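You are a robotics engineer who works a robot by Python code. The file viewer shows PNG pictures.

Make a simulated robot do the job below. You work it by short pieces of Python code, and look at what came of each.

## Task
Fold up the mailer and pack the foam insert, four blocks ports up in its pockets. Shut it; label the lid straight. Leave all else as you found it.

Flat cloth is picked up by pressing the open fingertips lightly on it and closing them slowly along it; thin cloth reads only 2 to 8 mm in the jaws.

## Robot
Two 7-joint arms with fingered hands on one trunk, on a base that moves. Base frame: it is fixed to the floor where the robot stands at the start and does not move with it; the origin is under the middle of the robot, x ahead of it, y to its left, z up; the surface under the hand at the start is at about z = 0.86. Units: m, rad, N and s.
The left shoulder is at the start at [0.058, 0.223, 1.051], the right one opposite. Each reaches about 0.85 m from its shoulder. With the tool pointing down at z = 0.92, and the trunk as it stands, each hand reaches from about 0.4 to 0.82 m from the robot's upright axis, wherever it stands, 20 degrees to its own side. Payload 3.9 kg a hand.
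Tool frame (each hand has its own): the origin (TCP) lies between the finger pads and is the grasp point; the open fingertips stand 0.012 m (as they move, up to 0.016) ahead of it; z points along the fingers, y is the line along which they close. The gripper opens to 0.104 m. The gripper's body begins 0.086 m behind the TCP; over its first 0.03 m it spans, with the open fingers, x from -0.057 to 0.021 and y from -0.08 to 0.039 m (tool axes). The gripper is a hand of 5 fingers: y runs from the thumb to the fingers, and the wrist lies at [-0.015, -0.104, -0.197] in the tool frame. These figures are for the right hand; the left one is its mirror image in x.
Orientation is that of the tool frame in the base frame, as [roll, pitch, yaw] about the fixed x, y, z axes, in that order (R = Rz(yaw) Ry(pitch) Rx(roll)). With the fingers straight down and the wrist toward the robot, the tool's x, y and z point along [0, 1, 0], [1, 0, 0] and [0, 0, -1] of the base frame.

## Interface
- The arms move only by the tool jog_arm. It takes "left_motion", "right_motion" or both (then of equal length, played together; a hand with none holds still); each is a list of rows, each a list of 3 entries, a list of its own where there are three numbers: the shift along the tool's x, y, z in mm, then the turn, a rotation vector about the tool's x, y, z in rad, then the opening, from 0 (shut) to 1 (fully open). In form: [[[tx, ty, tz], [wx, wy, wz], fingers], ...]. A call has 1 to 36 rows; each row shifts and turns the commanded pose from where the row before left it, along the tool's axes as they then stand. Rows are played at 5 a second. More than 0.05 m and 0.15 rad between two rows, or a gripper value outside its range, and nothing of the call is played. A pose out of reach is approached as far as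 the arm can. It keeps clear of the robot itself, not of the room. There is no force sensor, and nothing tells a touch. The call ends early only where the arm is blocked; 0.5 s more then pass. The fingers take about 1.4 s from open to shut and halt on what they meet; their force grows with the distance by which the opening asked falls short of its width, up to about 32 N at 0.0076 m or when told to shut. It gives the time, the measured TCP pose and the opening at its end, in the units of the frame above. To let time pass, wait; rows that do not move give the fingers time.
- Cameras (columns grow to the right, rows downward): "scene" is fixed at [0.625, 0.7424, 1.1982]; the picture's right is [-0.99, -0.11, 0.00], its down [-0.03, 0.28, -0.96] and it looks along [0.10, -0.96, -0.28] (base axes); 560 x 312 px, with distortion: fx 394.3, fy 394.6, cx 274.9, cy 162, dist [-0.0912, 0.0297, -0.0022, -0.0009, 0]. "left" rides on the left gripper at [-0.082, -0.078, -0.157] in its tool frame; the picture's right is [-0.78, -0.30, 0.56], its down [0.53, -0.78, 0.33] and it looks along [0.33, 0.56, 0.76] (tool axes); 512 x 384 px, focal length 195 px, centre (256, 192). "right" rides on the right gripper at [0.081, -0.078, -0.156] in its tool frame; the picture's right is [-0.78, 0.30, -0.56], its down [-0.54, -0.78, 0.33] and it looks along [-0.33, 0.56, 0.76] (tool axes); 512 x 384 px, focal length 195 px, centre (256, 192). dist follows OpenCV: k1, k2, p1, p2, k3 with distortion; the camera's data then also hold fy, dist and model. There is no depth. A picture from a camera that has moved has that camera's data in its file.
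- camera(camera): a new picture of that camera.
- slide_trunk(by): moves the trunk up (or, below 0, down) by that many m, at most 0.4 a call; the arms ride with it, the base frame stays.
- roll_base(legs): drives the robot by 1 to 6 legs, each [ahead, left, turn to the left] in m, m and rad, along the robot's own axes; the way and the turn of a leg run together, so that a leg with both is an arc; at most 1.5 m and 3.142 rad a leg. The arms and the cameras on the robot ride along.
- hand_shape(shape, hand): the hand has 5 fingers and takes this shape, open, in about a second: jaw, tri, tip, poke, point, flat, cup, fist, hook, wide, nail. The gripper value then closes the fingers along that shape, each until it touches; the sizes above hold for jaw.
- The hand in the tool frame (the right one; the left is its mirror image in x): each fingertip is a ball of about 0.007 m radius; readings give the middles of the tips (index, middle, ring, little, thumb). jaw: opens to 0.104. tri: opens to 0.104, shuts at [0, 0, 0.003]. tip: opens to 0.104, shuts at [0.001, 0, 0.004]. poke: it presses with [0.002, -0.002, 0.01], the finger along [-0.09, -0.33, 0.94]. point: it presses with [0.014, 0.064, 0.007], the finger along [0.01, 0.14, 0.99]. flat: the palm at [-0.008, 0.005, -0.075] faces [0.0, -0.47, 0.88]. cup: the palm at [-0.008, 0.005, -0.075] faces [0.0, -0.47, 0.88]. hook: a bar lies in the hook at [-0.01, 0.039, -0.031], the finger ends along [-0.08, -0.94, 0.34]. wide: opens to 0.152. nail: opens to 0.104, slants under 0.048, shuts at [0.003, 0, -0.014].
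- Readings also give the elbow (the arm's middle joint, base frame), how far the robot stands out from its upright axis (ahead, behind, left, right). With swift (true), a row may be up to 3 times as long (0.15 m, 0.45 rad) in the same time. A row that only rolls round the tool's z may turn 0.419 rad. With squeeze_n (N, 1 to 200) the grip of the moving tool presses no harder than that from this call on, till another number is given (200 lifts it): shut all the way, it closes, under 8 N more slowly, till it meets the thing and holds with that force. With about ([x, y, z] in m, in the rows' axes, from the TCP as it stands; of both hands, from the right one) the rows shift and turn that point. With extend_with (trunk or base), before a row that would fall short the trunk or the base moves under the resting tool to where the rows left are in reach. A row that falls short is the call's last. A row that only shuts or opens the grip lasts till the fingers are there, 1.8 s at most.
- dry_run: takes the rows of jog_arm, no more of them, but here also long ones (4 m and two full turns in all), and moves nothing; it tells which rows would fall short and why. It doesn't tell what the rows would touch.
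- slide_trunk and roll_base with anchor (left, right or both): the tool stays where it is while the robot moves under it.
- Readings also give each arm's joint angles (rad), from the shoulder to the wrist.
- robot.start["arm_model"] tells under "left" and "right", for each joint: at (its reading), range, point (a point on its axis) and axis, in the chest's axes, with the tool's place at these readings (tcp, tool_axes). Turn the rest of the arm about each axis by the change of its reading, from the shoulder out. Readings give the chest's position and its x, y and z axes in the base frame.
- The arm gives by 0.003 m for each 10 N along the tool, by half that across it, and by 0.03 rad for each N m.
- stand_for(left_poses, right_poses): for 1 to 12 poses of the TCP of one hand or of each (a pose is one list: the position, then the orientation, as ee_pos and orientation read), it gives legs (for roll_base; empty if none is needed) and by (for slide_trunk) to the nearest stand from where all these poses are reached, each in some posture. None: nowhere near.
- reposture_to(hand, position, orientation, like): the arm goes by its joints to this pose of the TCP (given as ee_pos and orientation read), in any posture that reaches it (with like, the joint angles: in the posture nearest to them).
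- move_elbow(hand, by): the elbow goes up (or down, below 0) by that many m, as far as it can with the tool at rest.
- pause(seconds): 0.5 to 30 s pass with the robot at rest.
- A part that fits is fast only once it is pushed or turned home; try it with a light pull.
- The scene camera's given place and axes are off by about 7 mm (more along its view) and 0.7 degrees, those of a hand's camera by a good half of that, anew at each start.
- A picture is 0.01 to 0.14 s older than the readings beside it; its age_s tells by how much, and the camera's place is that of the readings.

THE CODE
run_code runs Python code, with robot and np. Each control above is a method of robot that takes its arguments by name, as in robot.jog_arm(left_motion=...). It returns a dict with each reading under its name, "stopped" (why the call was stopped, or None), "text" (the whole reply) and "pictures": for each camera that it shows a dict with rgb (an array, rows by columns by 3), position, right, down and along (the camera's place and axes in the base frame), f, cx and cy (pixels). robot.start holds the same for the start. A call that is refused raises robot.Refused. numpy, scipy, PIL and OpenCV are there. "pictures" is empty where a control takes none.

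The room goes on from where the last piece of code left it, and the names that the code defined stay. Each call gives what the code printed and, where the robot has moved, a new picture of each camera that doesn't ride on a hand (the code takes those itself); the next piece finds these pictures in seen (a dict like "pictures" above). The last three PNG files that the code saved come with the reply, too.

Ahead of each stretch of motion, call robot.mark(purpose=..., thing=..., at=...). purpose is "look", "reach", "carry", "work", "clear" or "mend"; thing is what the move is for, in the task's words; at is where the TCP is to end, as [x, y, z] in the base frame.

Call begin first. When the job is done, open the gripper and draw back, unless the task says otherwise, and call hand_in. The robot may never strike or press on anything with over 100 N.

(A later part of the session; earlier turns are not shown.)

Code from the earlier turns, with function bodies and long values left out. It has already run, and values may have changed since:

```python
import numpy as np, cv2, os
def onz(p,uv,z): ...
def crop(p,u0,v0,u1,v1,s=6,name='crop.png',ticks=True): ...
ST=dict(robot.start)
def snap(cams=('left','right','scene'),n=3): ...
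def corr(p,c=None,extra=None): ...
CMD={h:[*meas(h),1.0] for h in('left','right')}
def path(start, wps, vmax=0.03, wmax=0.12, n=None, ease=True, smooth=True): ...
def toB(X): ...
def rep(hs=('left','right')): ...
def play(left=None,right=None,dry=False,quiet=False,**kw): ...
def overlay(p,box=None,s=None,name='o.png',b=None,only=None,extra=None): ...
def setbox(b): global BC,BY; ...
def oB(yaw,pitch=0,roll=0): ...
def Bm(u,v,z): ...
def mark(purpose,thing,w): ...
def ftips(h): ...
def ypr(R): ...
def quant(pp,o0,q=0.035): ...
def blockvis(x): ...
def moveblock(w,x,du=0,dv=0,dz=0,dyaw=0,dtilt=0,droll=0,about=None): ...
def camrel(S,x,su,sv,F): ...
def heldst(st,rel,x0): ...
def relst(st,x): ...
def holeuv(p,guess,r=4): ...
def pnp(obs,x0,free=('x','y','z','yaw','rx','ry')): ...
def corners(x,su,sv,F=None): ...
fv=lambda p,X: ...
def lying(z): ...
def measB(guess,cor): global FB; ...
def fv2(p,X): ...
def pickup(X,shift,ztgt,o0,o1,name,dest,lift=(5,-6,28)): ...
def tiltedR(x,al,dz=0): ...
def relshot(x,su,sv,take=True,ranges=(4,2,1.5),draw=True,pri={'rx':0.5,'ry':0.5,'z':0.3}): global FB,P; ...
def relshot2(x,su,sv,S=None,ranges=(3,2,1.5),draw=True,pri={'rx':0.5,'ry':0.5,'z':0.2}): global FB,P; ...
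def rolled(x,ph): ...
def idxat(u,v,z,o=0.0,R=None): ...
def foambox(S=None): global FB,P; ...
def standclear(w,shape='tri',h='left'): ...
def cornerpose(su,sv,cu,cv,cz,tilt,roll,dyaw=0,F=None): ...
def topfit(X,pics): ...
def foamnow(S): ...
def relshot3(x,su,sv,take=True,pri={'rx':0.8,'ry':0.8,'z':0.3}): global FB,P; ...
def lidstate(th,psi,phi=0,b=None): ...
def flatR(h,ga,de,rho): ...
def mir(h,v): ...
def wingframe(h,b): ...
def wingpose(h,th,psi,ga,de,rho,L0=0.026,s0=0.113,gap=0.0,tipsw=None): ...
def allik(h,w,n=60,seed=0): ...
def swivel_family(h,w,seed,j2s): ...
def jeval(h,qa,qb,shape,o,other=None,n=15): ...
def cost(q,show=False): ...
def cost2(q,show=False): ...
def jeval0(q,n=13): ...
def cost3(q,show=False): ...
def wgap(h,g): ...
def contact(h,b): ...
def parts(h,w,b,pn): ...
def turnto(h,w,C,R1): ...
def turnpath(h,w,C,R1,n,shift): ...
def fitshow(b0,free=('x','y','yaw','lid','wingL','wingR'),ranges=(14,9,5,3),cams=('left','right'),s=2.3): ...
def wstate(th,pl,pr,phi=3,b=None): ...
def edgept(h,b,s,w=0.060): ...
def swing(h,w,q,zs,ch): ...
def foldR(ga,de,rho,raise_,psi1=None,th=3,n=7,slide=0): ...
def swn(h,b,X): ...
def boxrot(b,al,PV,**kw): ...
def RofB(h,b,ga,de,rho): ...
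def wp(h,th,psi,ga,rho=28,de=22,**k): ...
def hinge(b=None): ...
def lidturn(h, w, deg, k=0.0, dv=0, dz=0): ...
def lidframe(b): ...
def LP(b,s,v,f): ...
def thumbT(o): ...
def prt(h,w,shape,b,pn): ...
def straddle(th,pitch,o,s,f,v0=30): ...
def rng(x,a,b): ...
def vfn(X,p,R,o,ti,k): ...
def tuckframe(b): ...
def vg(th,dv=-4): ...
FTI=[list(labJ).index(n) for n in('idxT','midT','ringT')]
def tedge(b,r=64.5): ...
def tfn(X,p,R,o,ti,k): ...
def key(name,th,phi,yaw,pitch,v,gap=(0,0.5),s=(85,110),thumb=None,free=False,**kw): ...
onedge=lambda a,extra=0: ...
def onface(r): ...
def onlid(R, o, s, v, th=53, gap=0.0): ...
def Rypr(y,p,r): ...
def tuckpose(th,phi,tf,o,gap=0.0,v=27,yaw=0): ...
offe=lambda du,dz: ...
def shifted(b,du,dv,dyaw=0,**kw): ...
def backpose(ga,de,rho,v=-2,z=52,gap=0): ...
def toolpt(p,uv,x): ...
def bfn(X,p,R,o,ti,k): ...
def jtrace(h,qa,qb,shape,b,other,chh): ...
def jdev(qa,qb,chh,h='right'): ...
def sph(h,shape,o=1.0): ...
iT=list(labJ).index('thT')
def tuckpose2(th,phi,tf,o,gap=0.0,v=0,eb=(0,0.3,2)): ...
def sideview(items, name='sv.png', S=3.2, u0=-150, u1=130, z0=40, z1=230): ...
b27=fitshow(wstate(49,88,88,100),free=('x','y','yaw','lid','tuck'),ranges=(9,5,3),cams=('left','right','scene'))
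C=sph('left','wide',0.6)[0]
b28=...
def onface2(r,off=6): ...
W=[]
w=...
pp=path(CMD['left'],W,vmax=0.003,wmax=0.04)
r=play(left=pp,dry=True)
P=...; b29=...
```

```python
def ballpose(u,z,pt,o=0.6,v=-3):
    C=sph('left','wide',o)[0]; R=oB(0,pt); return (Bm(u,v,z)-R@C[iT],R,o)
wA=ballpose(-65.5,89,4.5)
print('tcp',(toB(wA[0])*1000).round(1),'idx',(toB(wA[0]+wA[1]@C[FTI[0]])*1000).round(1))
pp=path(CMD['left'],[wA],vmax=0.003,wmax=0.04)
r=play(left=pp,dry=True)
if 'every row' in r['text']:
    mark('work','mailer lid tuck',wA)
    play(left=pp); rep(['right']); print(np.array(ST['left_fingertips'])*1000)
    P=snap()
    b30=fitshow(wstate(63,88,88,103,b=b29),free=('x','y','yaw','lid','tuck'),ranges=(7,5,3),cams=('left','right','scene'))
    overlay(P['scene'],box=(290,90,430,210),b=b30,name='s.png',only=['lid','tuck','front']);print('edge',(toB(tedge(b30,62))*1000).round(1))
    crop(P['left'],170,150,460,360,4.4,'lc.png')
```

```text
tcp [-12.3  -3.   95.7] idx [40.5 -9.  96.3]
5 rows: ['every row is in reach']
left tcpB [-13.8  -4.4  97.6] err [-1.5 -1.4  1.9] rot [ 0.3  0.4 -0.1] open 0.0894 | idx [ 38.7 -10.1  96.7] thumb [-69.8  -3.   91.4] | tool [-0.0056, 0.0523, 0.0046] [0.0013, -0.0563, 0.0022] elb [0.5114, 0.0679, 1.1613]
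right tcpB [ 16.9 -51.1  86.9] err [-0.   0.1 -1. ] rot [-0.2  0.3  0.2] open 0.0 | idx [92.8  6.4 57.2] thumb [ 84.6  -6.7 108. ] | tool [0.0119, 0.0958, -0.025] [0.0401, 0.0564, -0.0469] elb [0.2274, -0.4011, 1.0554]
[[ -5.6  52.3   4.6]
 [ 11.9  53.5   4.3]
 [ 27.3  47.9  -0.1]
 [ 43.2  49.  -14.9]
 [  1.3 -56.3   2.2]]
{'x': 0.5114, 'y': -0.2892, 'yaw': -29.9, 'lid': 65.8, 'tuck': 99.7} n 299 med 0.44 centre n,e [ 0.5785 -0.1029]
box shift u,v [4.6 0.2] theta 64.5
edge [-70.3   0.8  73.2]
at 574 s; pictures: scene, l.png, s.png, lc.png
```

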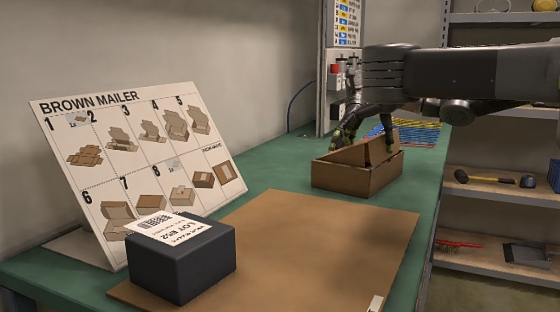

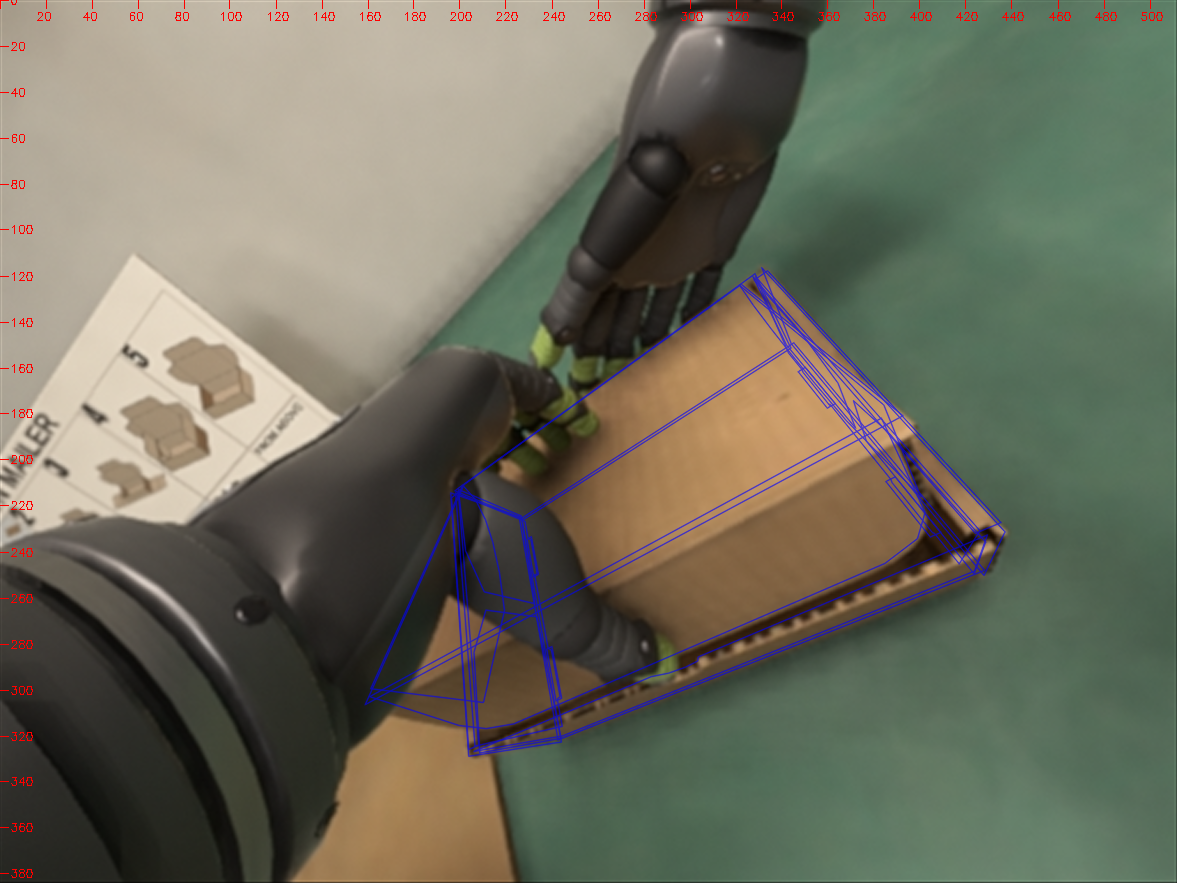

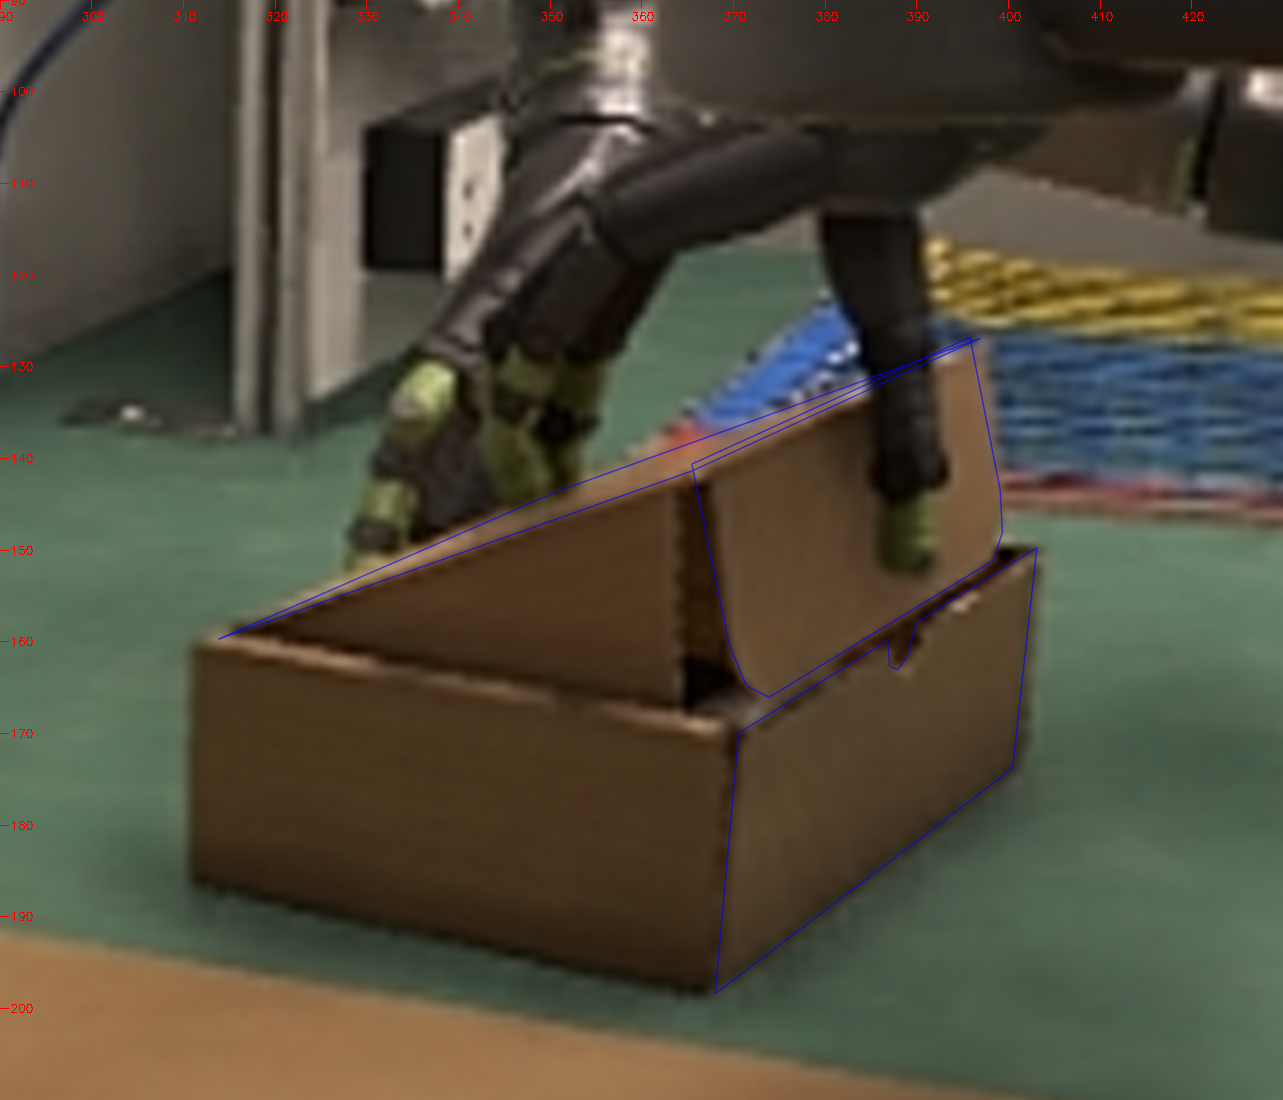

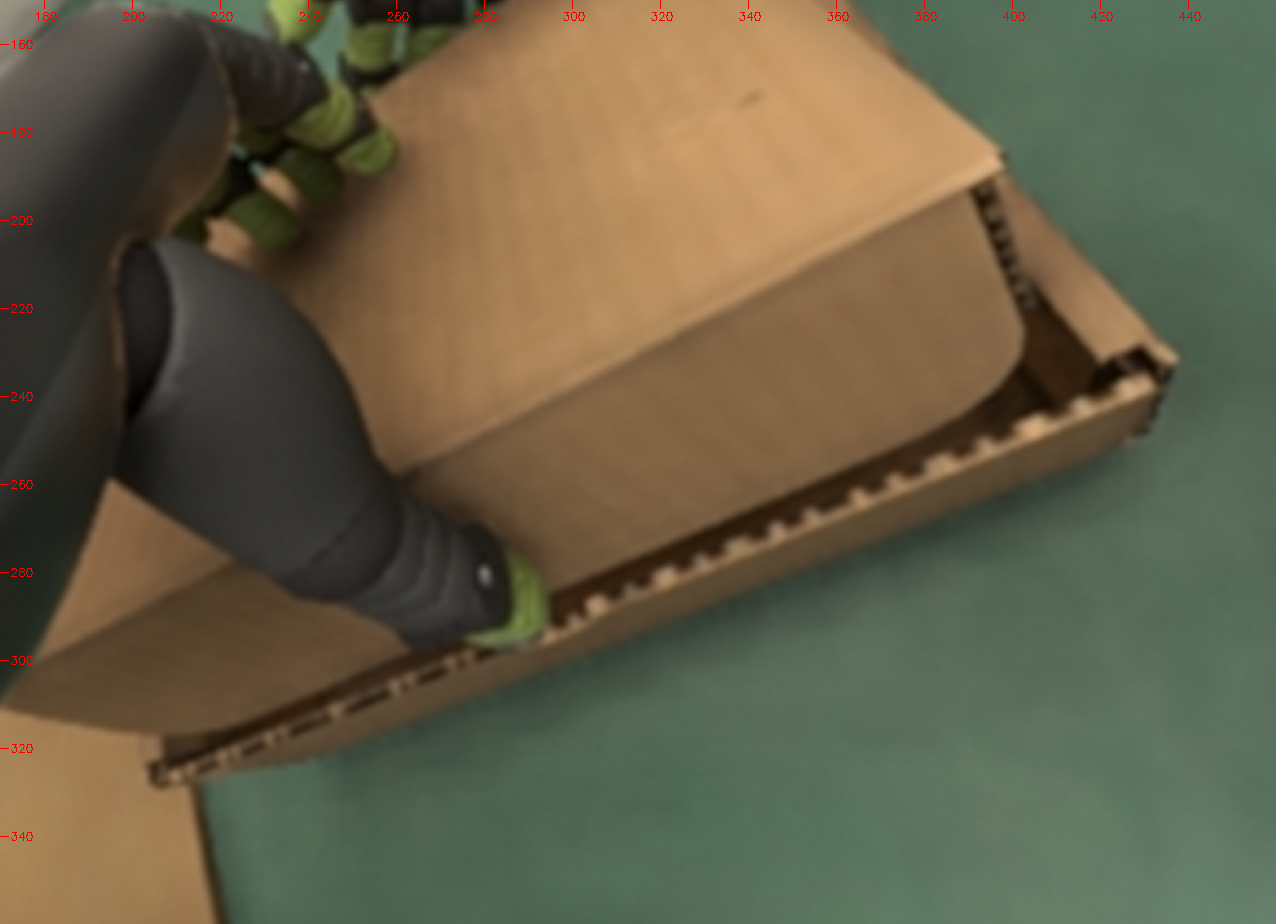

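```python
setbox(b30); rep()
q=corr(P['left']); print('cam',(toB(np.array(q['position']))*1000).round(1))
for nm,uv,z in (('edge',(359,257.3),72),('edge',(313,279),72),('edge',(238,309.5),72),('wall in',(361,262.5),69.5),('wall in',(314,283),69.5),('wall in',(240,312),69.5),('wall out',(363,266),69.5),('crease',(340,219.5),131)):
    print(nm,(toB(onz(q,uv,0.8625+z/1000))*1000).round(1))
crop(P['left'],290,235,390,300,12,'lc.png');
```

```text
left tcpB [-18.4  -4.8  97.6] err [-1.5 -1.5  1.9] rot [ 0.3  0.4 -0.1] open 0.0894 | idx [ 34.1 -10.   96.7] thumb [-74.4  -3.8  91.4] | tool [-0.0056, 0.0523, 0.0046] [0.0013, -0.0563, 0.0022] elb [0.5114, 0.0679, 1.1613]
right tcpB [ 12.7 -51.1  86.9] err [-0.   0.1 -1. ] rot [-0.2  0.3  0.2] open 0.0 | idx [88.1  7.  57.2] thumb [ 80.   -6.2 108. ] | tool [0.0119, 0.0958, -0.025] [0.0401, 0.0564, -0.0469] elb [0.2274, -0.4011, 1.0554]
cam [-109.9  -81.5  250.8]
edge [[-74.7 -65.1  72. ]]
edge [[-76.  -22.8  72. ]]
edge [[-74.8  63.6  72. ]]
wall in [[-78.2 -64.1  69.5]]
wall in [[-78.7 -21.4  69.5]]
wall in [[-77.2  63.6  69.5]]
wall out [[-81.  -64.1  69.5]]
crease [[-63.3 -72.1 131. ]]
at 574 s; pictures: lc.png
```

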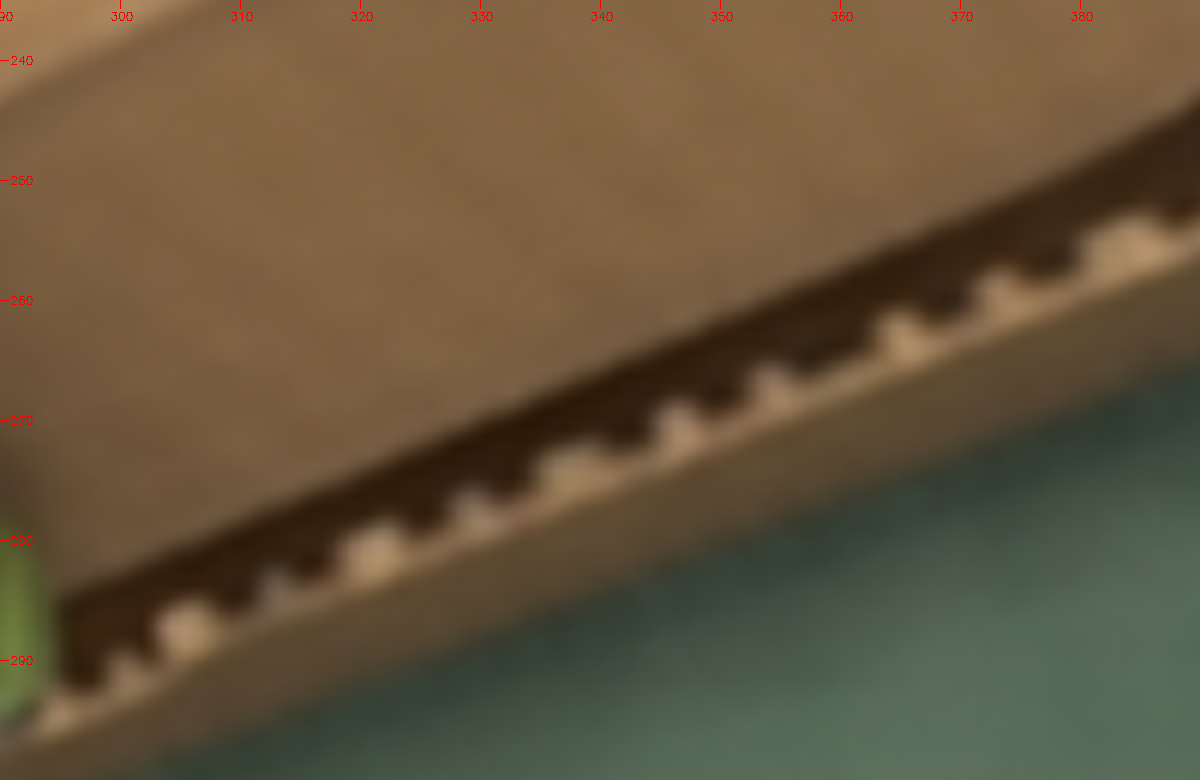

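```python
wB=ballpose(-70,80,6.5)
print('tcp',(toB(wB[0])*1000).round(1),'idx',(toB(wB[0]+wB[1]@C[FTI[0]])*1000).round(1),'from',(toB(CMD['left'][0])*1000).round(1))
pp=path(CMD['left'],[wB],vmax=0.003,wmax=0.04)
r=play(left=pp,dry=True)
if 'every row' in r['text']:
    mark('work','mailer lid tuck',wB)
    play(left=pp); rep(['right']); print(np.array(ST['left_fingertips'])*1000)
    P=snap()
    b31=fitshow(wstate(68,88,88,100,b=b30),free=('x','y','yaw','lid','tuck'),ranges=(7,5,3),cams=('left','right','scene'))
    overlay(P['scene'],box=(290,90,430,210),b=b31,name='s.png',only=['lid','tuck','front']);print('edge',(toB(tedge(b31,62))*1000).round(1))
    crop(P['left'],170,150,460,360,4.4,'lc.png')
```

```text
tcp [-17.   -3.   88.6] idx [35.6 -9.  91. ] from [-16.9  -3.3  95.7]
4 rows: ['every row is in reach']
left tcpB [-17.2  -4.8  90. ] err [-0.1 -1.8  1.4] rot [-0. -0. -0.] open 0.0892 | idx [ 35.3 -10.4  91.4] thumb [-72.6  -3.9  81.3] | tool [-0.0056, 0.0523, 0.0046] [0.0008, -0.0561, 0.0024] elb [0.5128, 0.0704, 1.1579]
right tcpB [ 12.5 -51.2  86.9] err [-0.2 -0.  -1. ] rot [-0.2  0.3  0.2] open 0.0 | idx [87.9  6.9 57.2] thumb [ 79.8  -6.3 108. ] | tool [0.0119, 0.0958, -0.025] [0.0401, 0.0564, -0.0469] elb [0.2274, -0.4011, 1.0554]
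[[ -5.6  52.3   4.6]
 [ 11.9  53.5   4.3]
 [ 27.3  47.9  -0.1]
 [ 43.2  49.  -14.9]
 [  0.8 -56.1   2.4]]
{'x': 0.5126, 'y': -0.2908, 'yaw': -29.9, 'lid': 72.6, 'tuck': 99.4} n 261 med 0.45 centre n,e [ 0.5801 -0.104 ]
box shift u,v [ 1.8 -0.8] theta 71.3
edge [-73.   -0.7  55.1]
at 575 s; pictures: scene, l.png, s.png, lc.png
```

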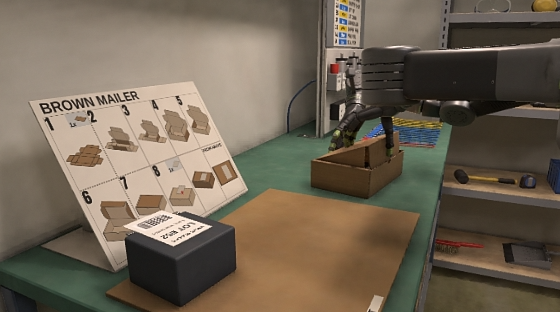

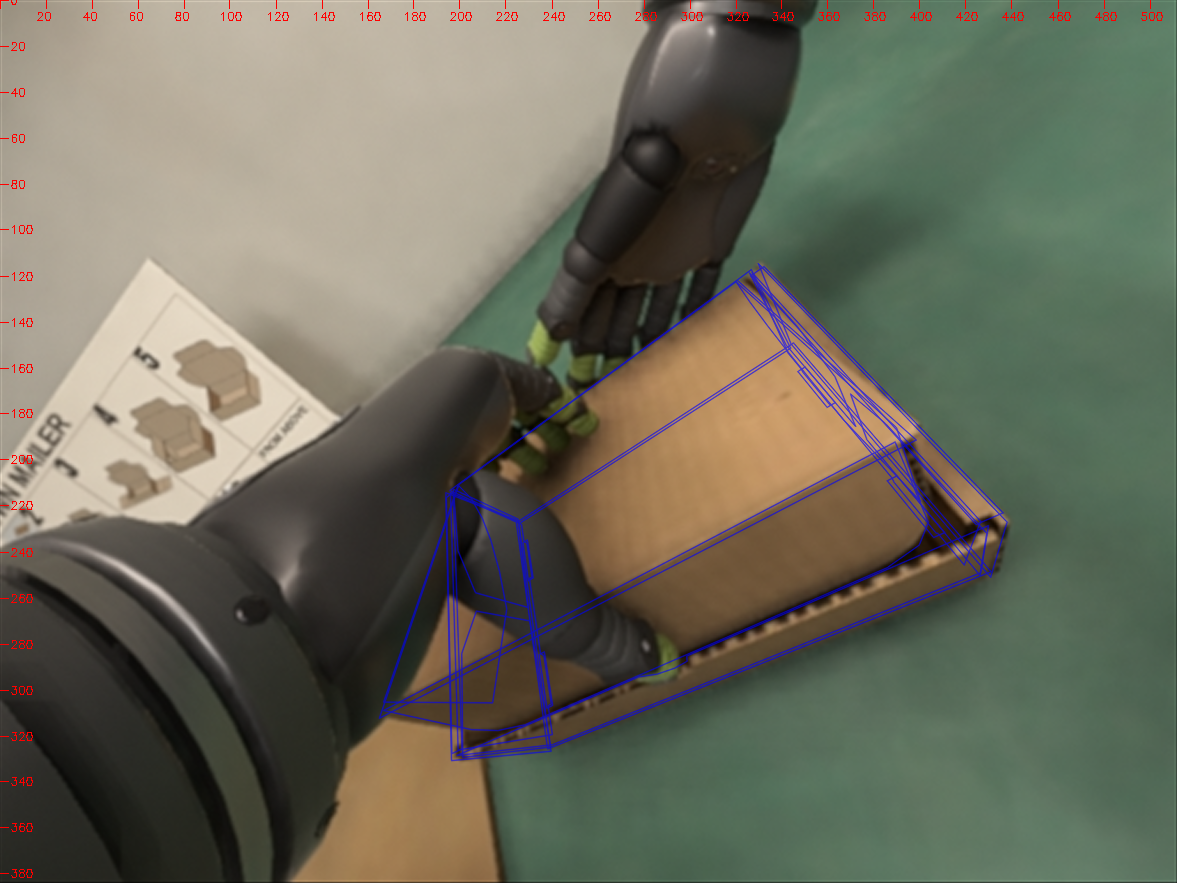

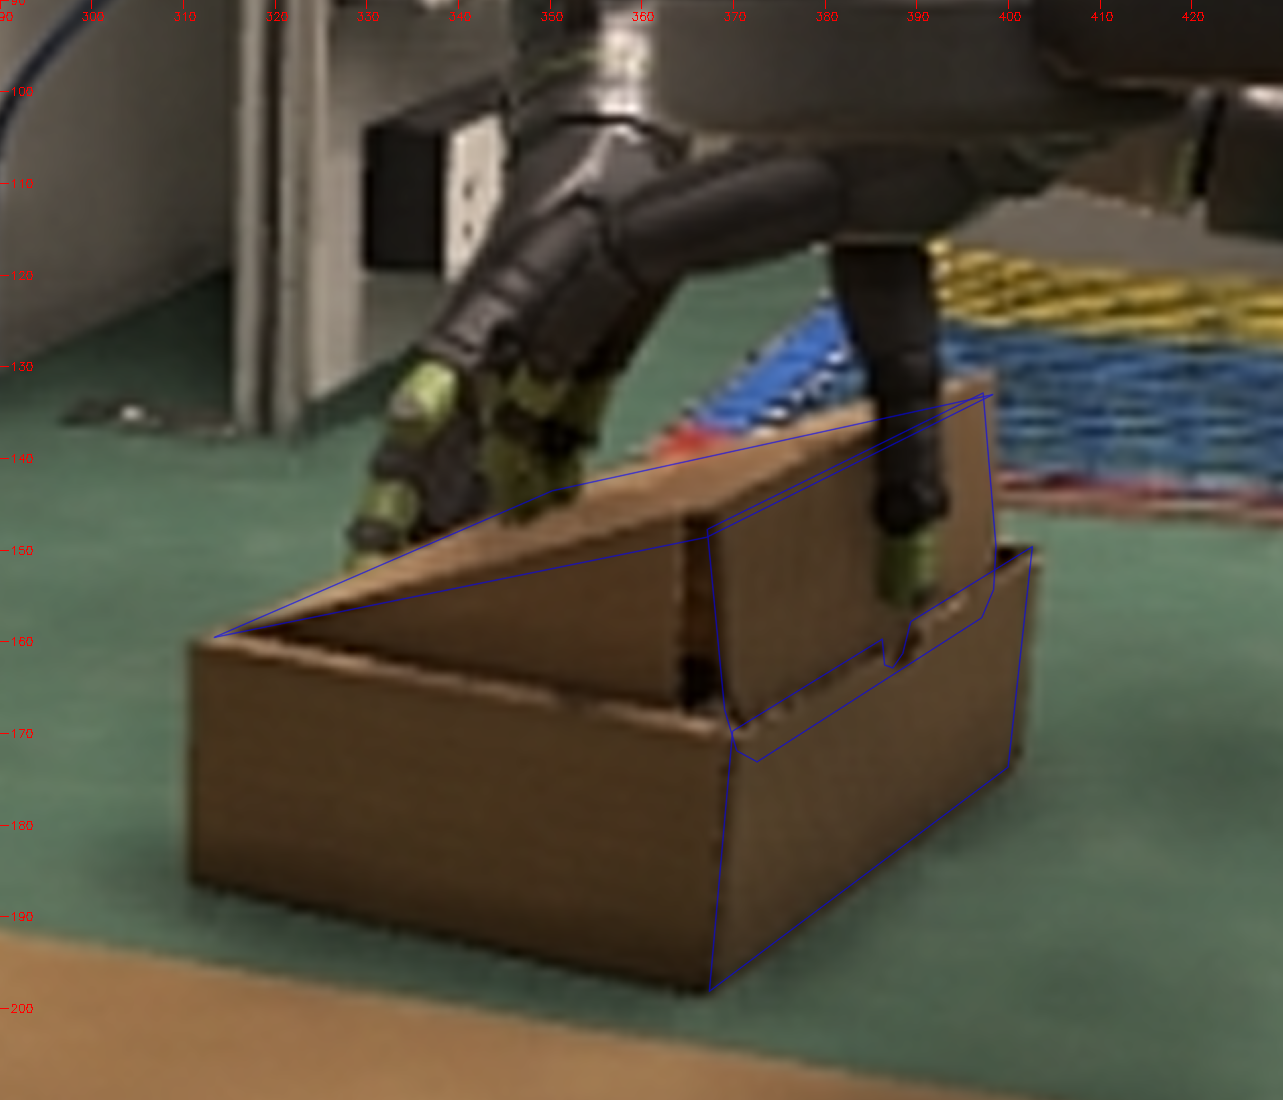

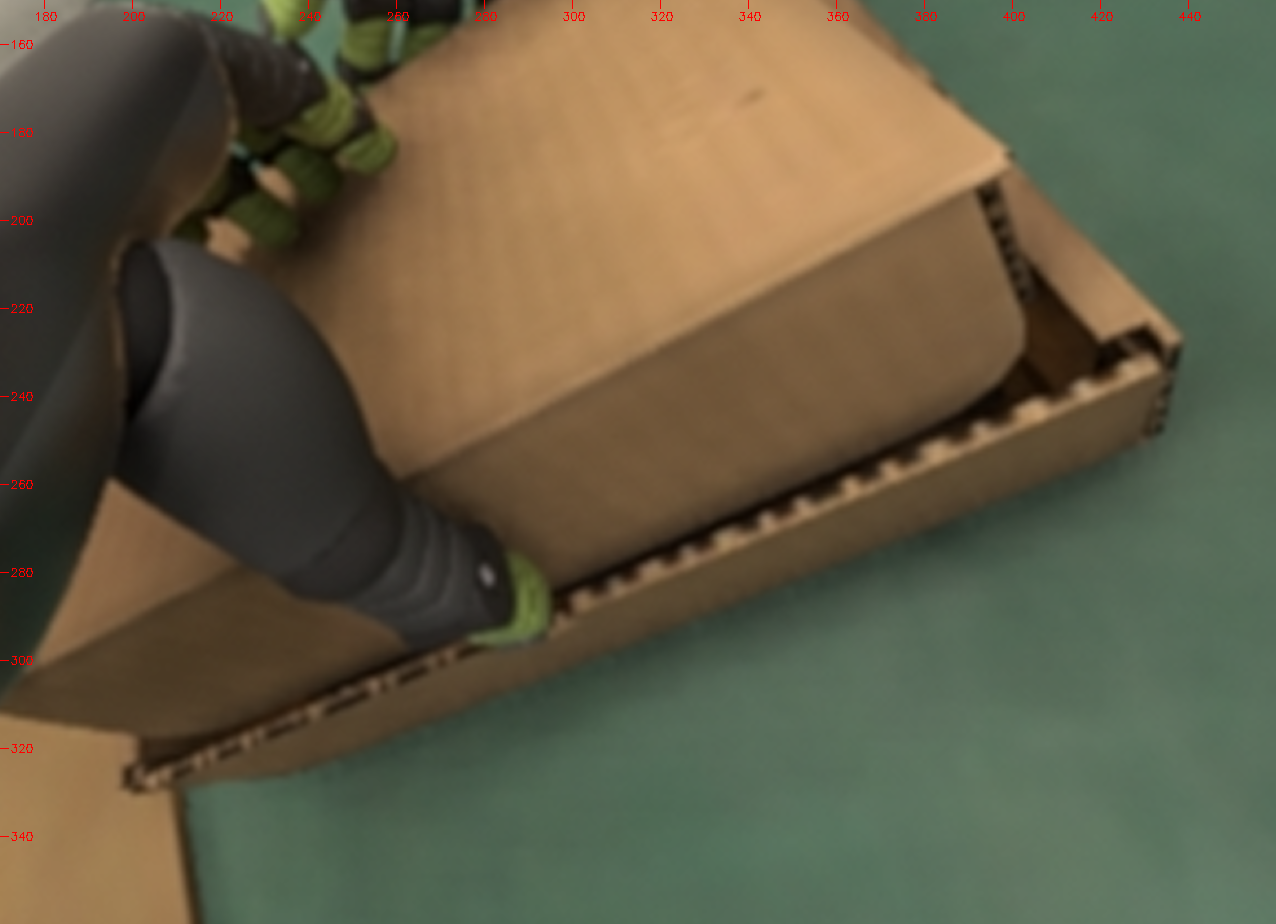

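```python
b31.update(lid=69.6,tuck=99); setbox(b31)
def fingpose(th,s,pt,o,f=5.0,v=-9,dz=0):
    C=sph('left','wide',o)[0]; R=oB(0,pt); t=np.radians(th)
    X=Bm(78-s*np.sin(t)+f*np.cos(t),v,68+s*np.cos(t)+f*np.sin(t)+dz); return (X-R@C[FTI[0]],R,o)
W=[fingpose(74,52,3.0,0.6,f=4.5),fingpose(77,58,1,0.66,f=4.5),fingpose(80,68,0,0.7,f=4.5)]
for w in [CMD['left']]+W:
    C=sph('left','wide',w[2])[0]; print('tcp',(toB(w[0])*1000).round(1),'thumb',(toB(w[0]+w[1]@C[iT])*1000).round(1),'idx',(toB(w[0]+w[1]@C[FTI[0]])*1000).round(1))
pp=quant(path(CMD['left'],W,vmax=0.004,wmax=0.03),0.6,q=0.025); print([round(w[2],3) for w in pp])
r=play(left=pp,dry=True)
if 'every row' in r['text']:
    mark('work','mailer lid',W[-1])
    play(left=pp); rep(['right']); print(np.array(ST['left_fingertips'])*1000)
    P=snap()
    b32=fitshow(wstate(79,88,88,95,b=b31),free=('x','y','yaw','lid'),ranges=(7,5,3),cams=('left','right','scene'))
    overlay(P['scene'],box=(290,90,430,210),b=b32,name='s.png',only=['lid','tuck','front'])
    crop(P['left'],170,110,460,340,4.4,'lc.png')
```

```text
tcp [-18.8  -2.2  88.6] thumb [-71.8  -2.3  80. ] idx [33.9 -8.2 91. ]
tcp [-23.5  -3.   87.4] thumb [-76.9  -3.   82.1] idx [29.3 -9.  86.7]
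tcp [-34.7  -3.   87.9] thumb [-92.8  -3.   84.4] idx [22.5 -9.  85.4]
tcp [-48.3  -3.   87.3] thumb [-109.5   -3.    85.2] idx [11.8 -9.  84.2]
[0.6, 0.6, 0.6, 0.6, 0.635, 0.635, 0.667, 0.667, 0.7, 0.7, 0.7]
11 rows: ['every row is in reach']
left tcpB [-45.3  -4.   89.7] err [ 3.  -1.   2.4] rot [-0.5 -1.  -0.2] open 0.1049 | idx [ 13.1 -10.4  87.5] thumb [-105.3   -4.2   87.7] | tool [-0.0062, 0.0584, 0.0033] [-0.0004, -0.06, 0.0008] elb [0.5157, 0.0729, 1.1547]
right tcpB [ 11.5 -50.4  86.5] err [ 0.5  0.  -1.4] rot [-0.1  0.4  0.1] open 0.0 | idx [86.9  7.7 56.6] thumb [ 78.9  -5.6 107.5] | tool [0.0119, 0.0958, -0.025] [0.0401, 0.0564, -0.0469] elb [0.229, -0.4006, 1.0555]
[[ -6.2  58.4   3.3]
 [ 11.2  60.9   3.2]
 [ 27.1  61.2  -0.8]
 [ 41.9  55.1 -17.2]
 [ -0.4 -60.    0.8]]
{'x': 0.5106, 'y': -0.2866, 'yaw': -25.7, 'lid': 82.5} n 168 med 0.94 centre n,e [ 0.5768 -0.1007]
box shift u,v [-3.8  2.7] theta 81.2
at 578 s; pictures: scene, l.png, s.png, lc.png
```

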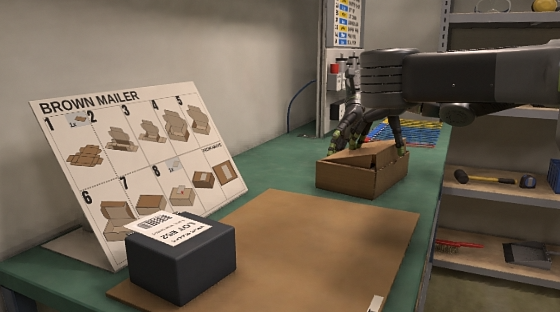

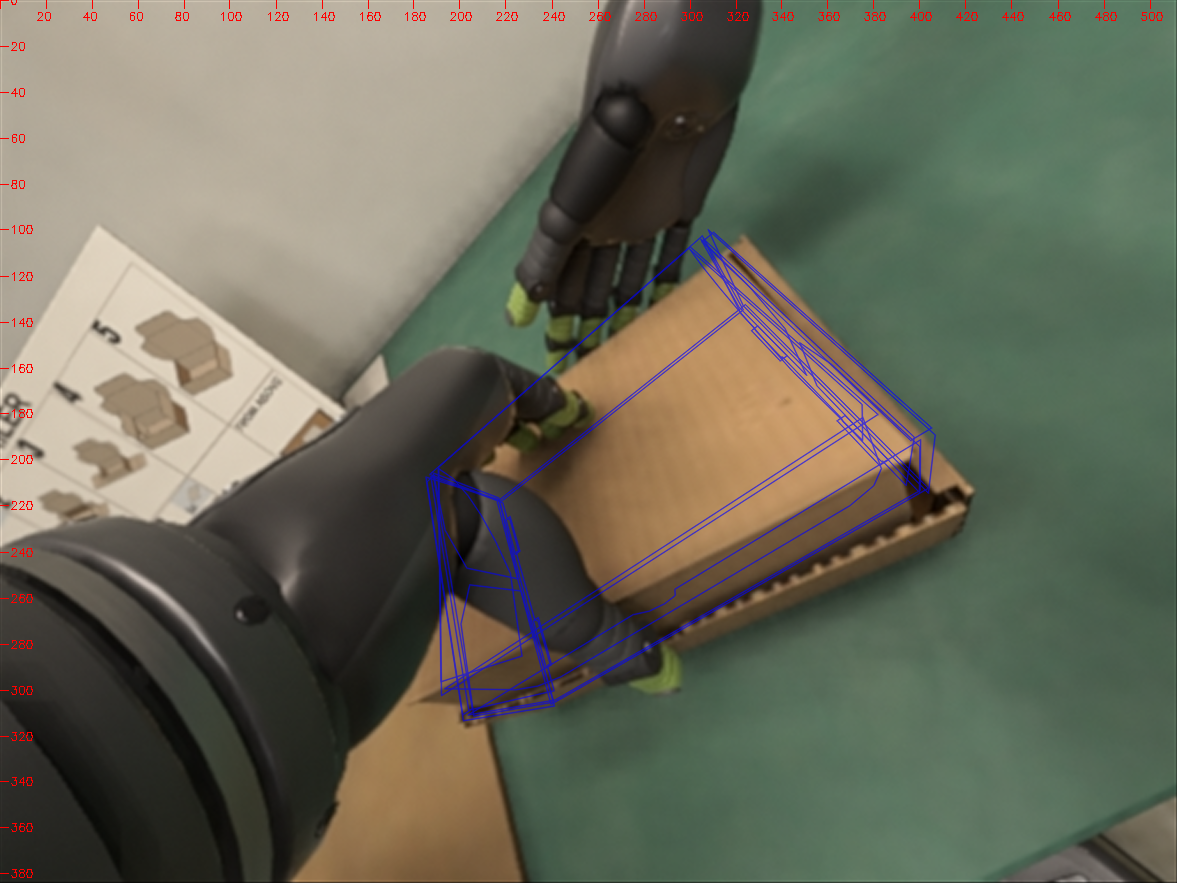

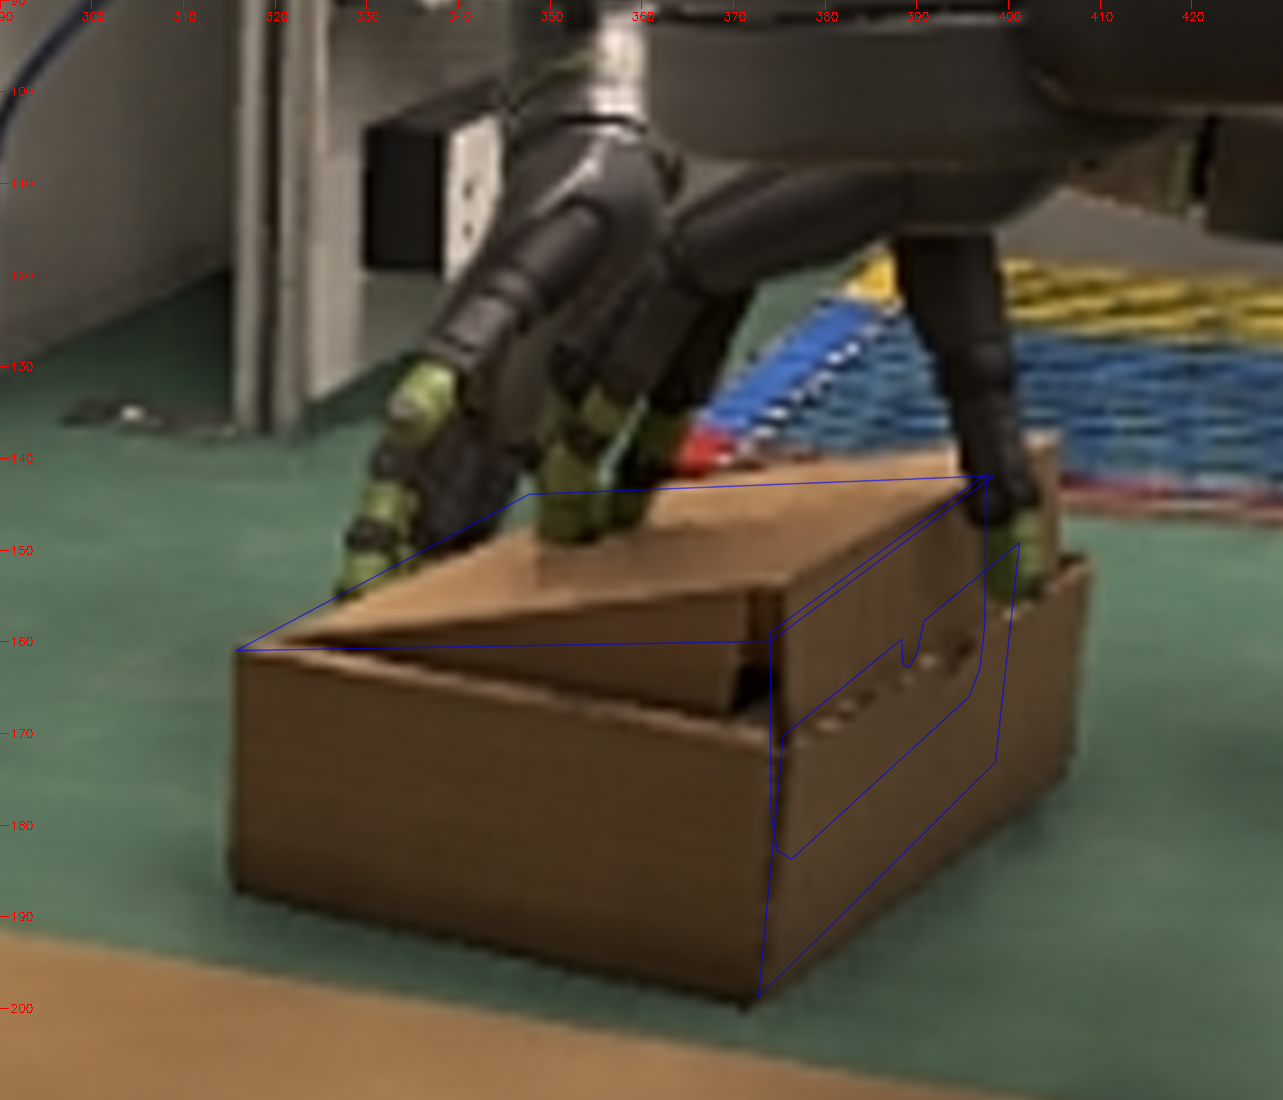

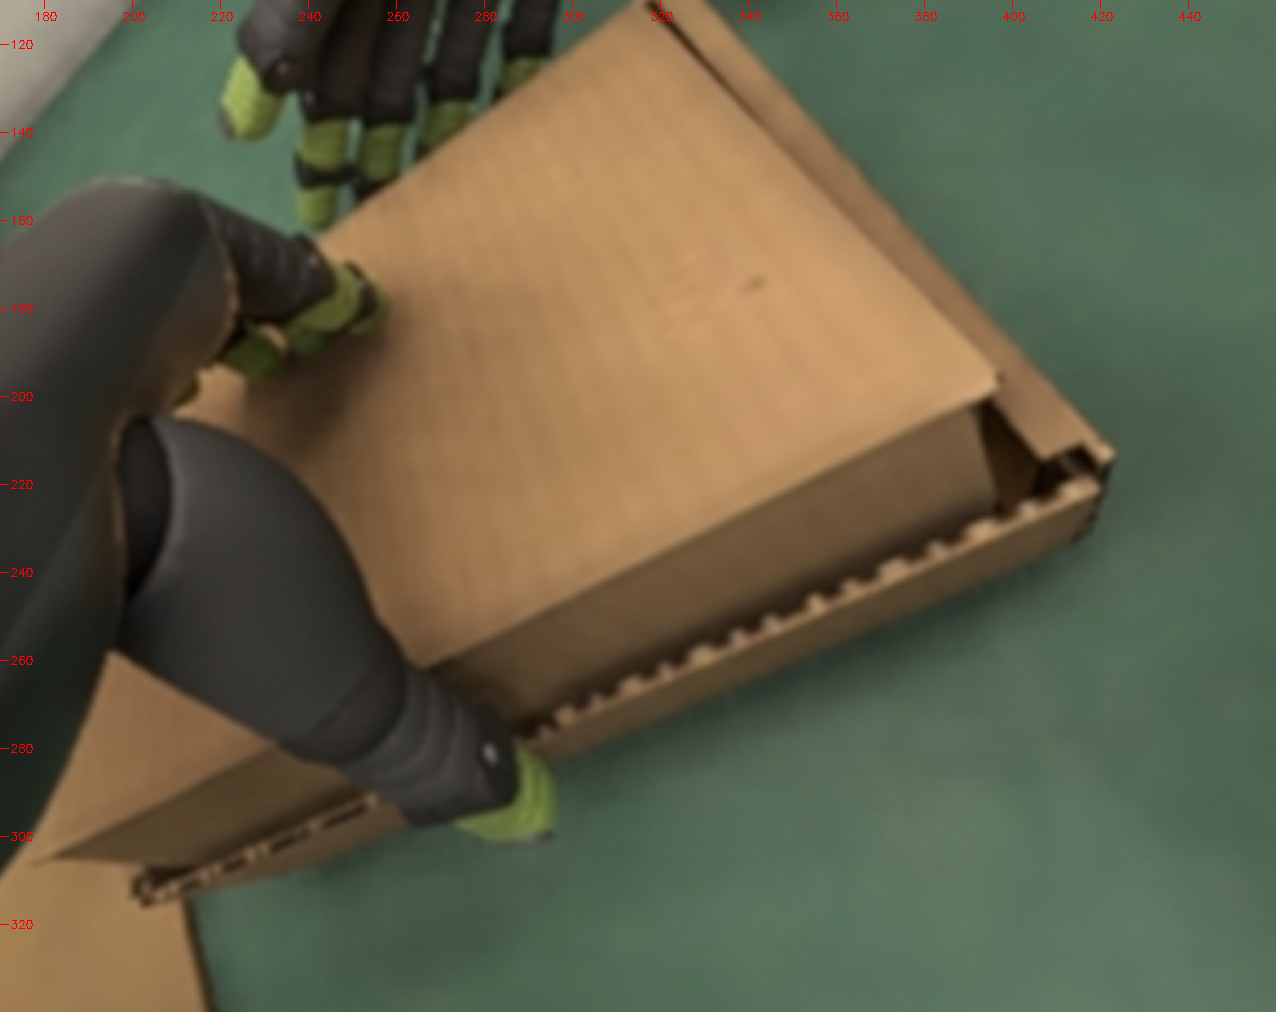

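```python
b32=fitshow(shifted(wstate(75,88,88,97,b=b31),-14,0),free=('x','y','yaw','lid'),ranges=(7,5,3),cams=('left','right','scene'))
overlay(P['scene'],box=(290,90,430,210),b=b32,name='s.png',only=['lid','tuck','front']);
setbox(b32); rep()
O2,ls,lv,lf=lidframe(b32); t=ftips('left'); print('s',((t-O2)@ls*1000).round(1),'f',((t-O2)@lf*1000).round(1)); print('edge',(toB(tedge(b32,62))*1000).round(1))
```

```text
{'x': 0.4993, 'y': -0.2829, 'yaw': -30.3, 'lid': 75.7} n 221 med 0.59 centre n,e [ 0.5649 -0.101 ]
box shift u,v [-15.4   0.3] theta 74.4
left tcpB [-29.8  -4.5  89.7] err [ 3.1 -1.   2.4] rot [-0.5 -1.  -0.2] open 0.1049 | idx [ 28.6 -10.5  87.5] thumb [-89.8  -5.   87.7] | tool [-0.0062, 0.0584, 0.0033] [-0.0004, -0.06, 0.0008] elb [0.5157, 0.0729, 1.1547]
right tcpB [ 27.2 -50.5  86.5] err [ 0.5  0.  -1.4] rot [-0.1  0.4  0.1] open 0.0 | idx [102.2   8.   56.6] thumb [ 94.4  -5.3 107.5] | tool [0.0119, 0.0958, -0.025] [0.0401, 0.0564, -0.0469] elb [0.229, -0.4006, 1.0555]
s [ 52.8  50.5  51.4  62.  166.9] f [ -5.3  -6.1 -10.1 -24.   26.3]
edge [-76.4  -0.   47.2]
at 578 s; pictures: r.png, l.png, s.png
```

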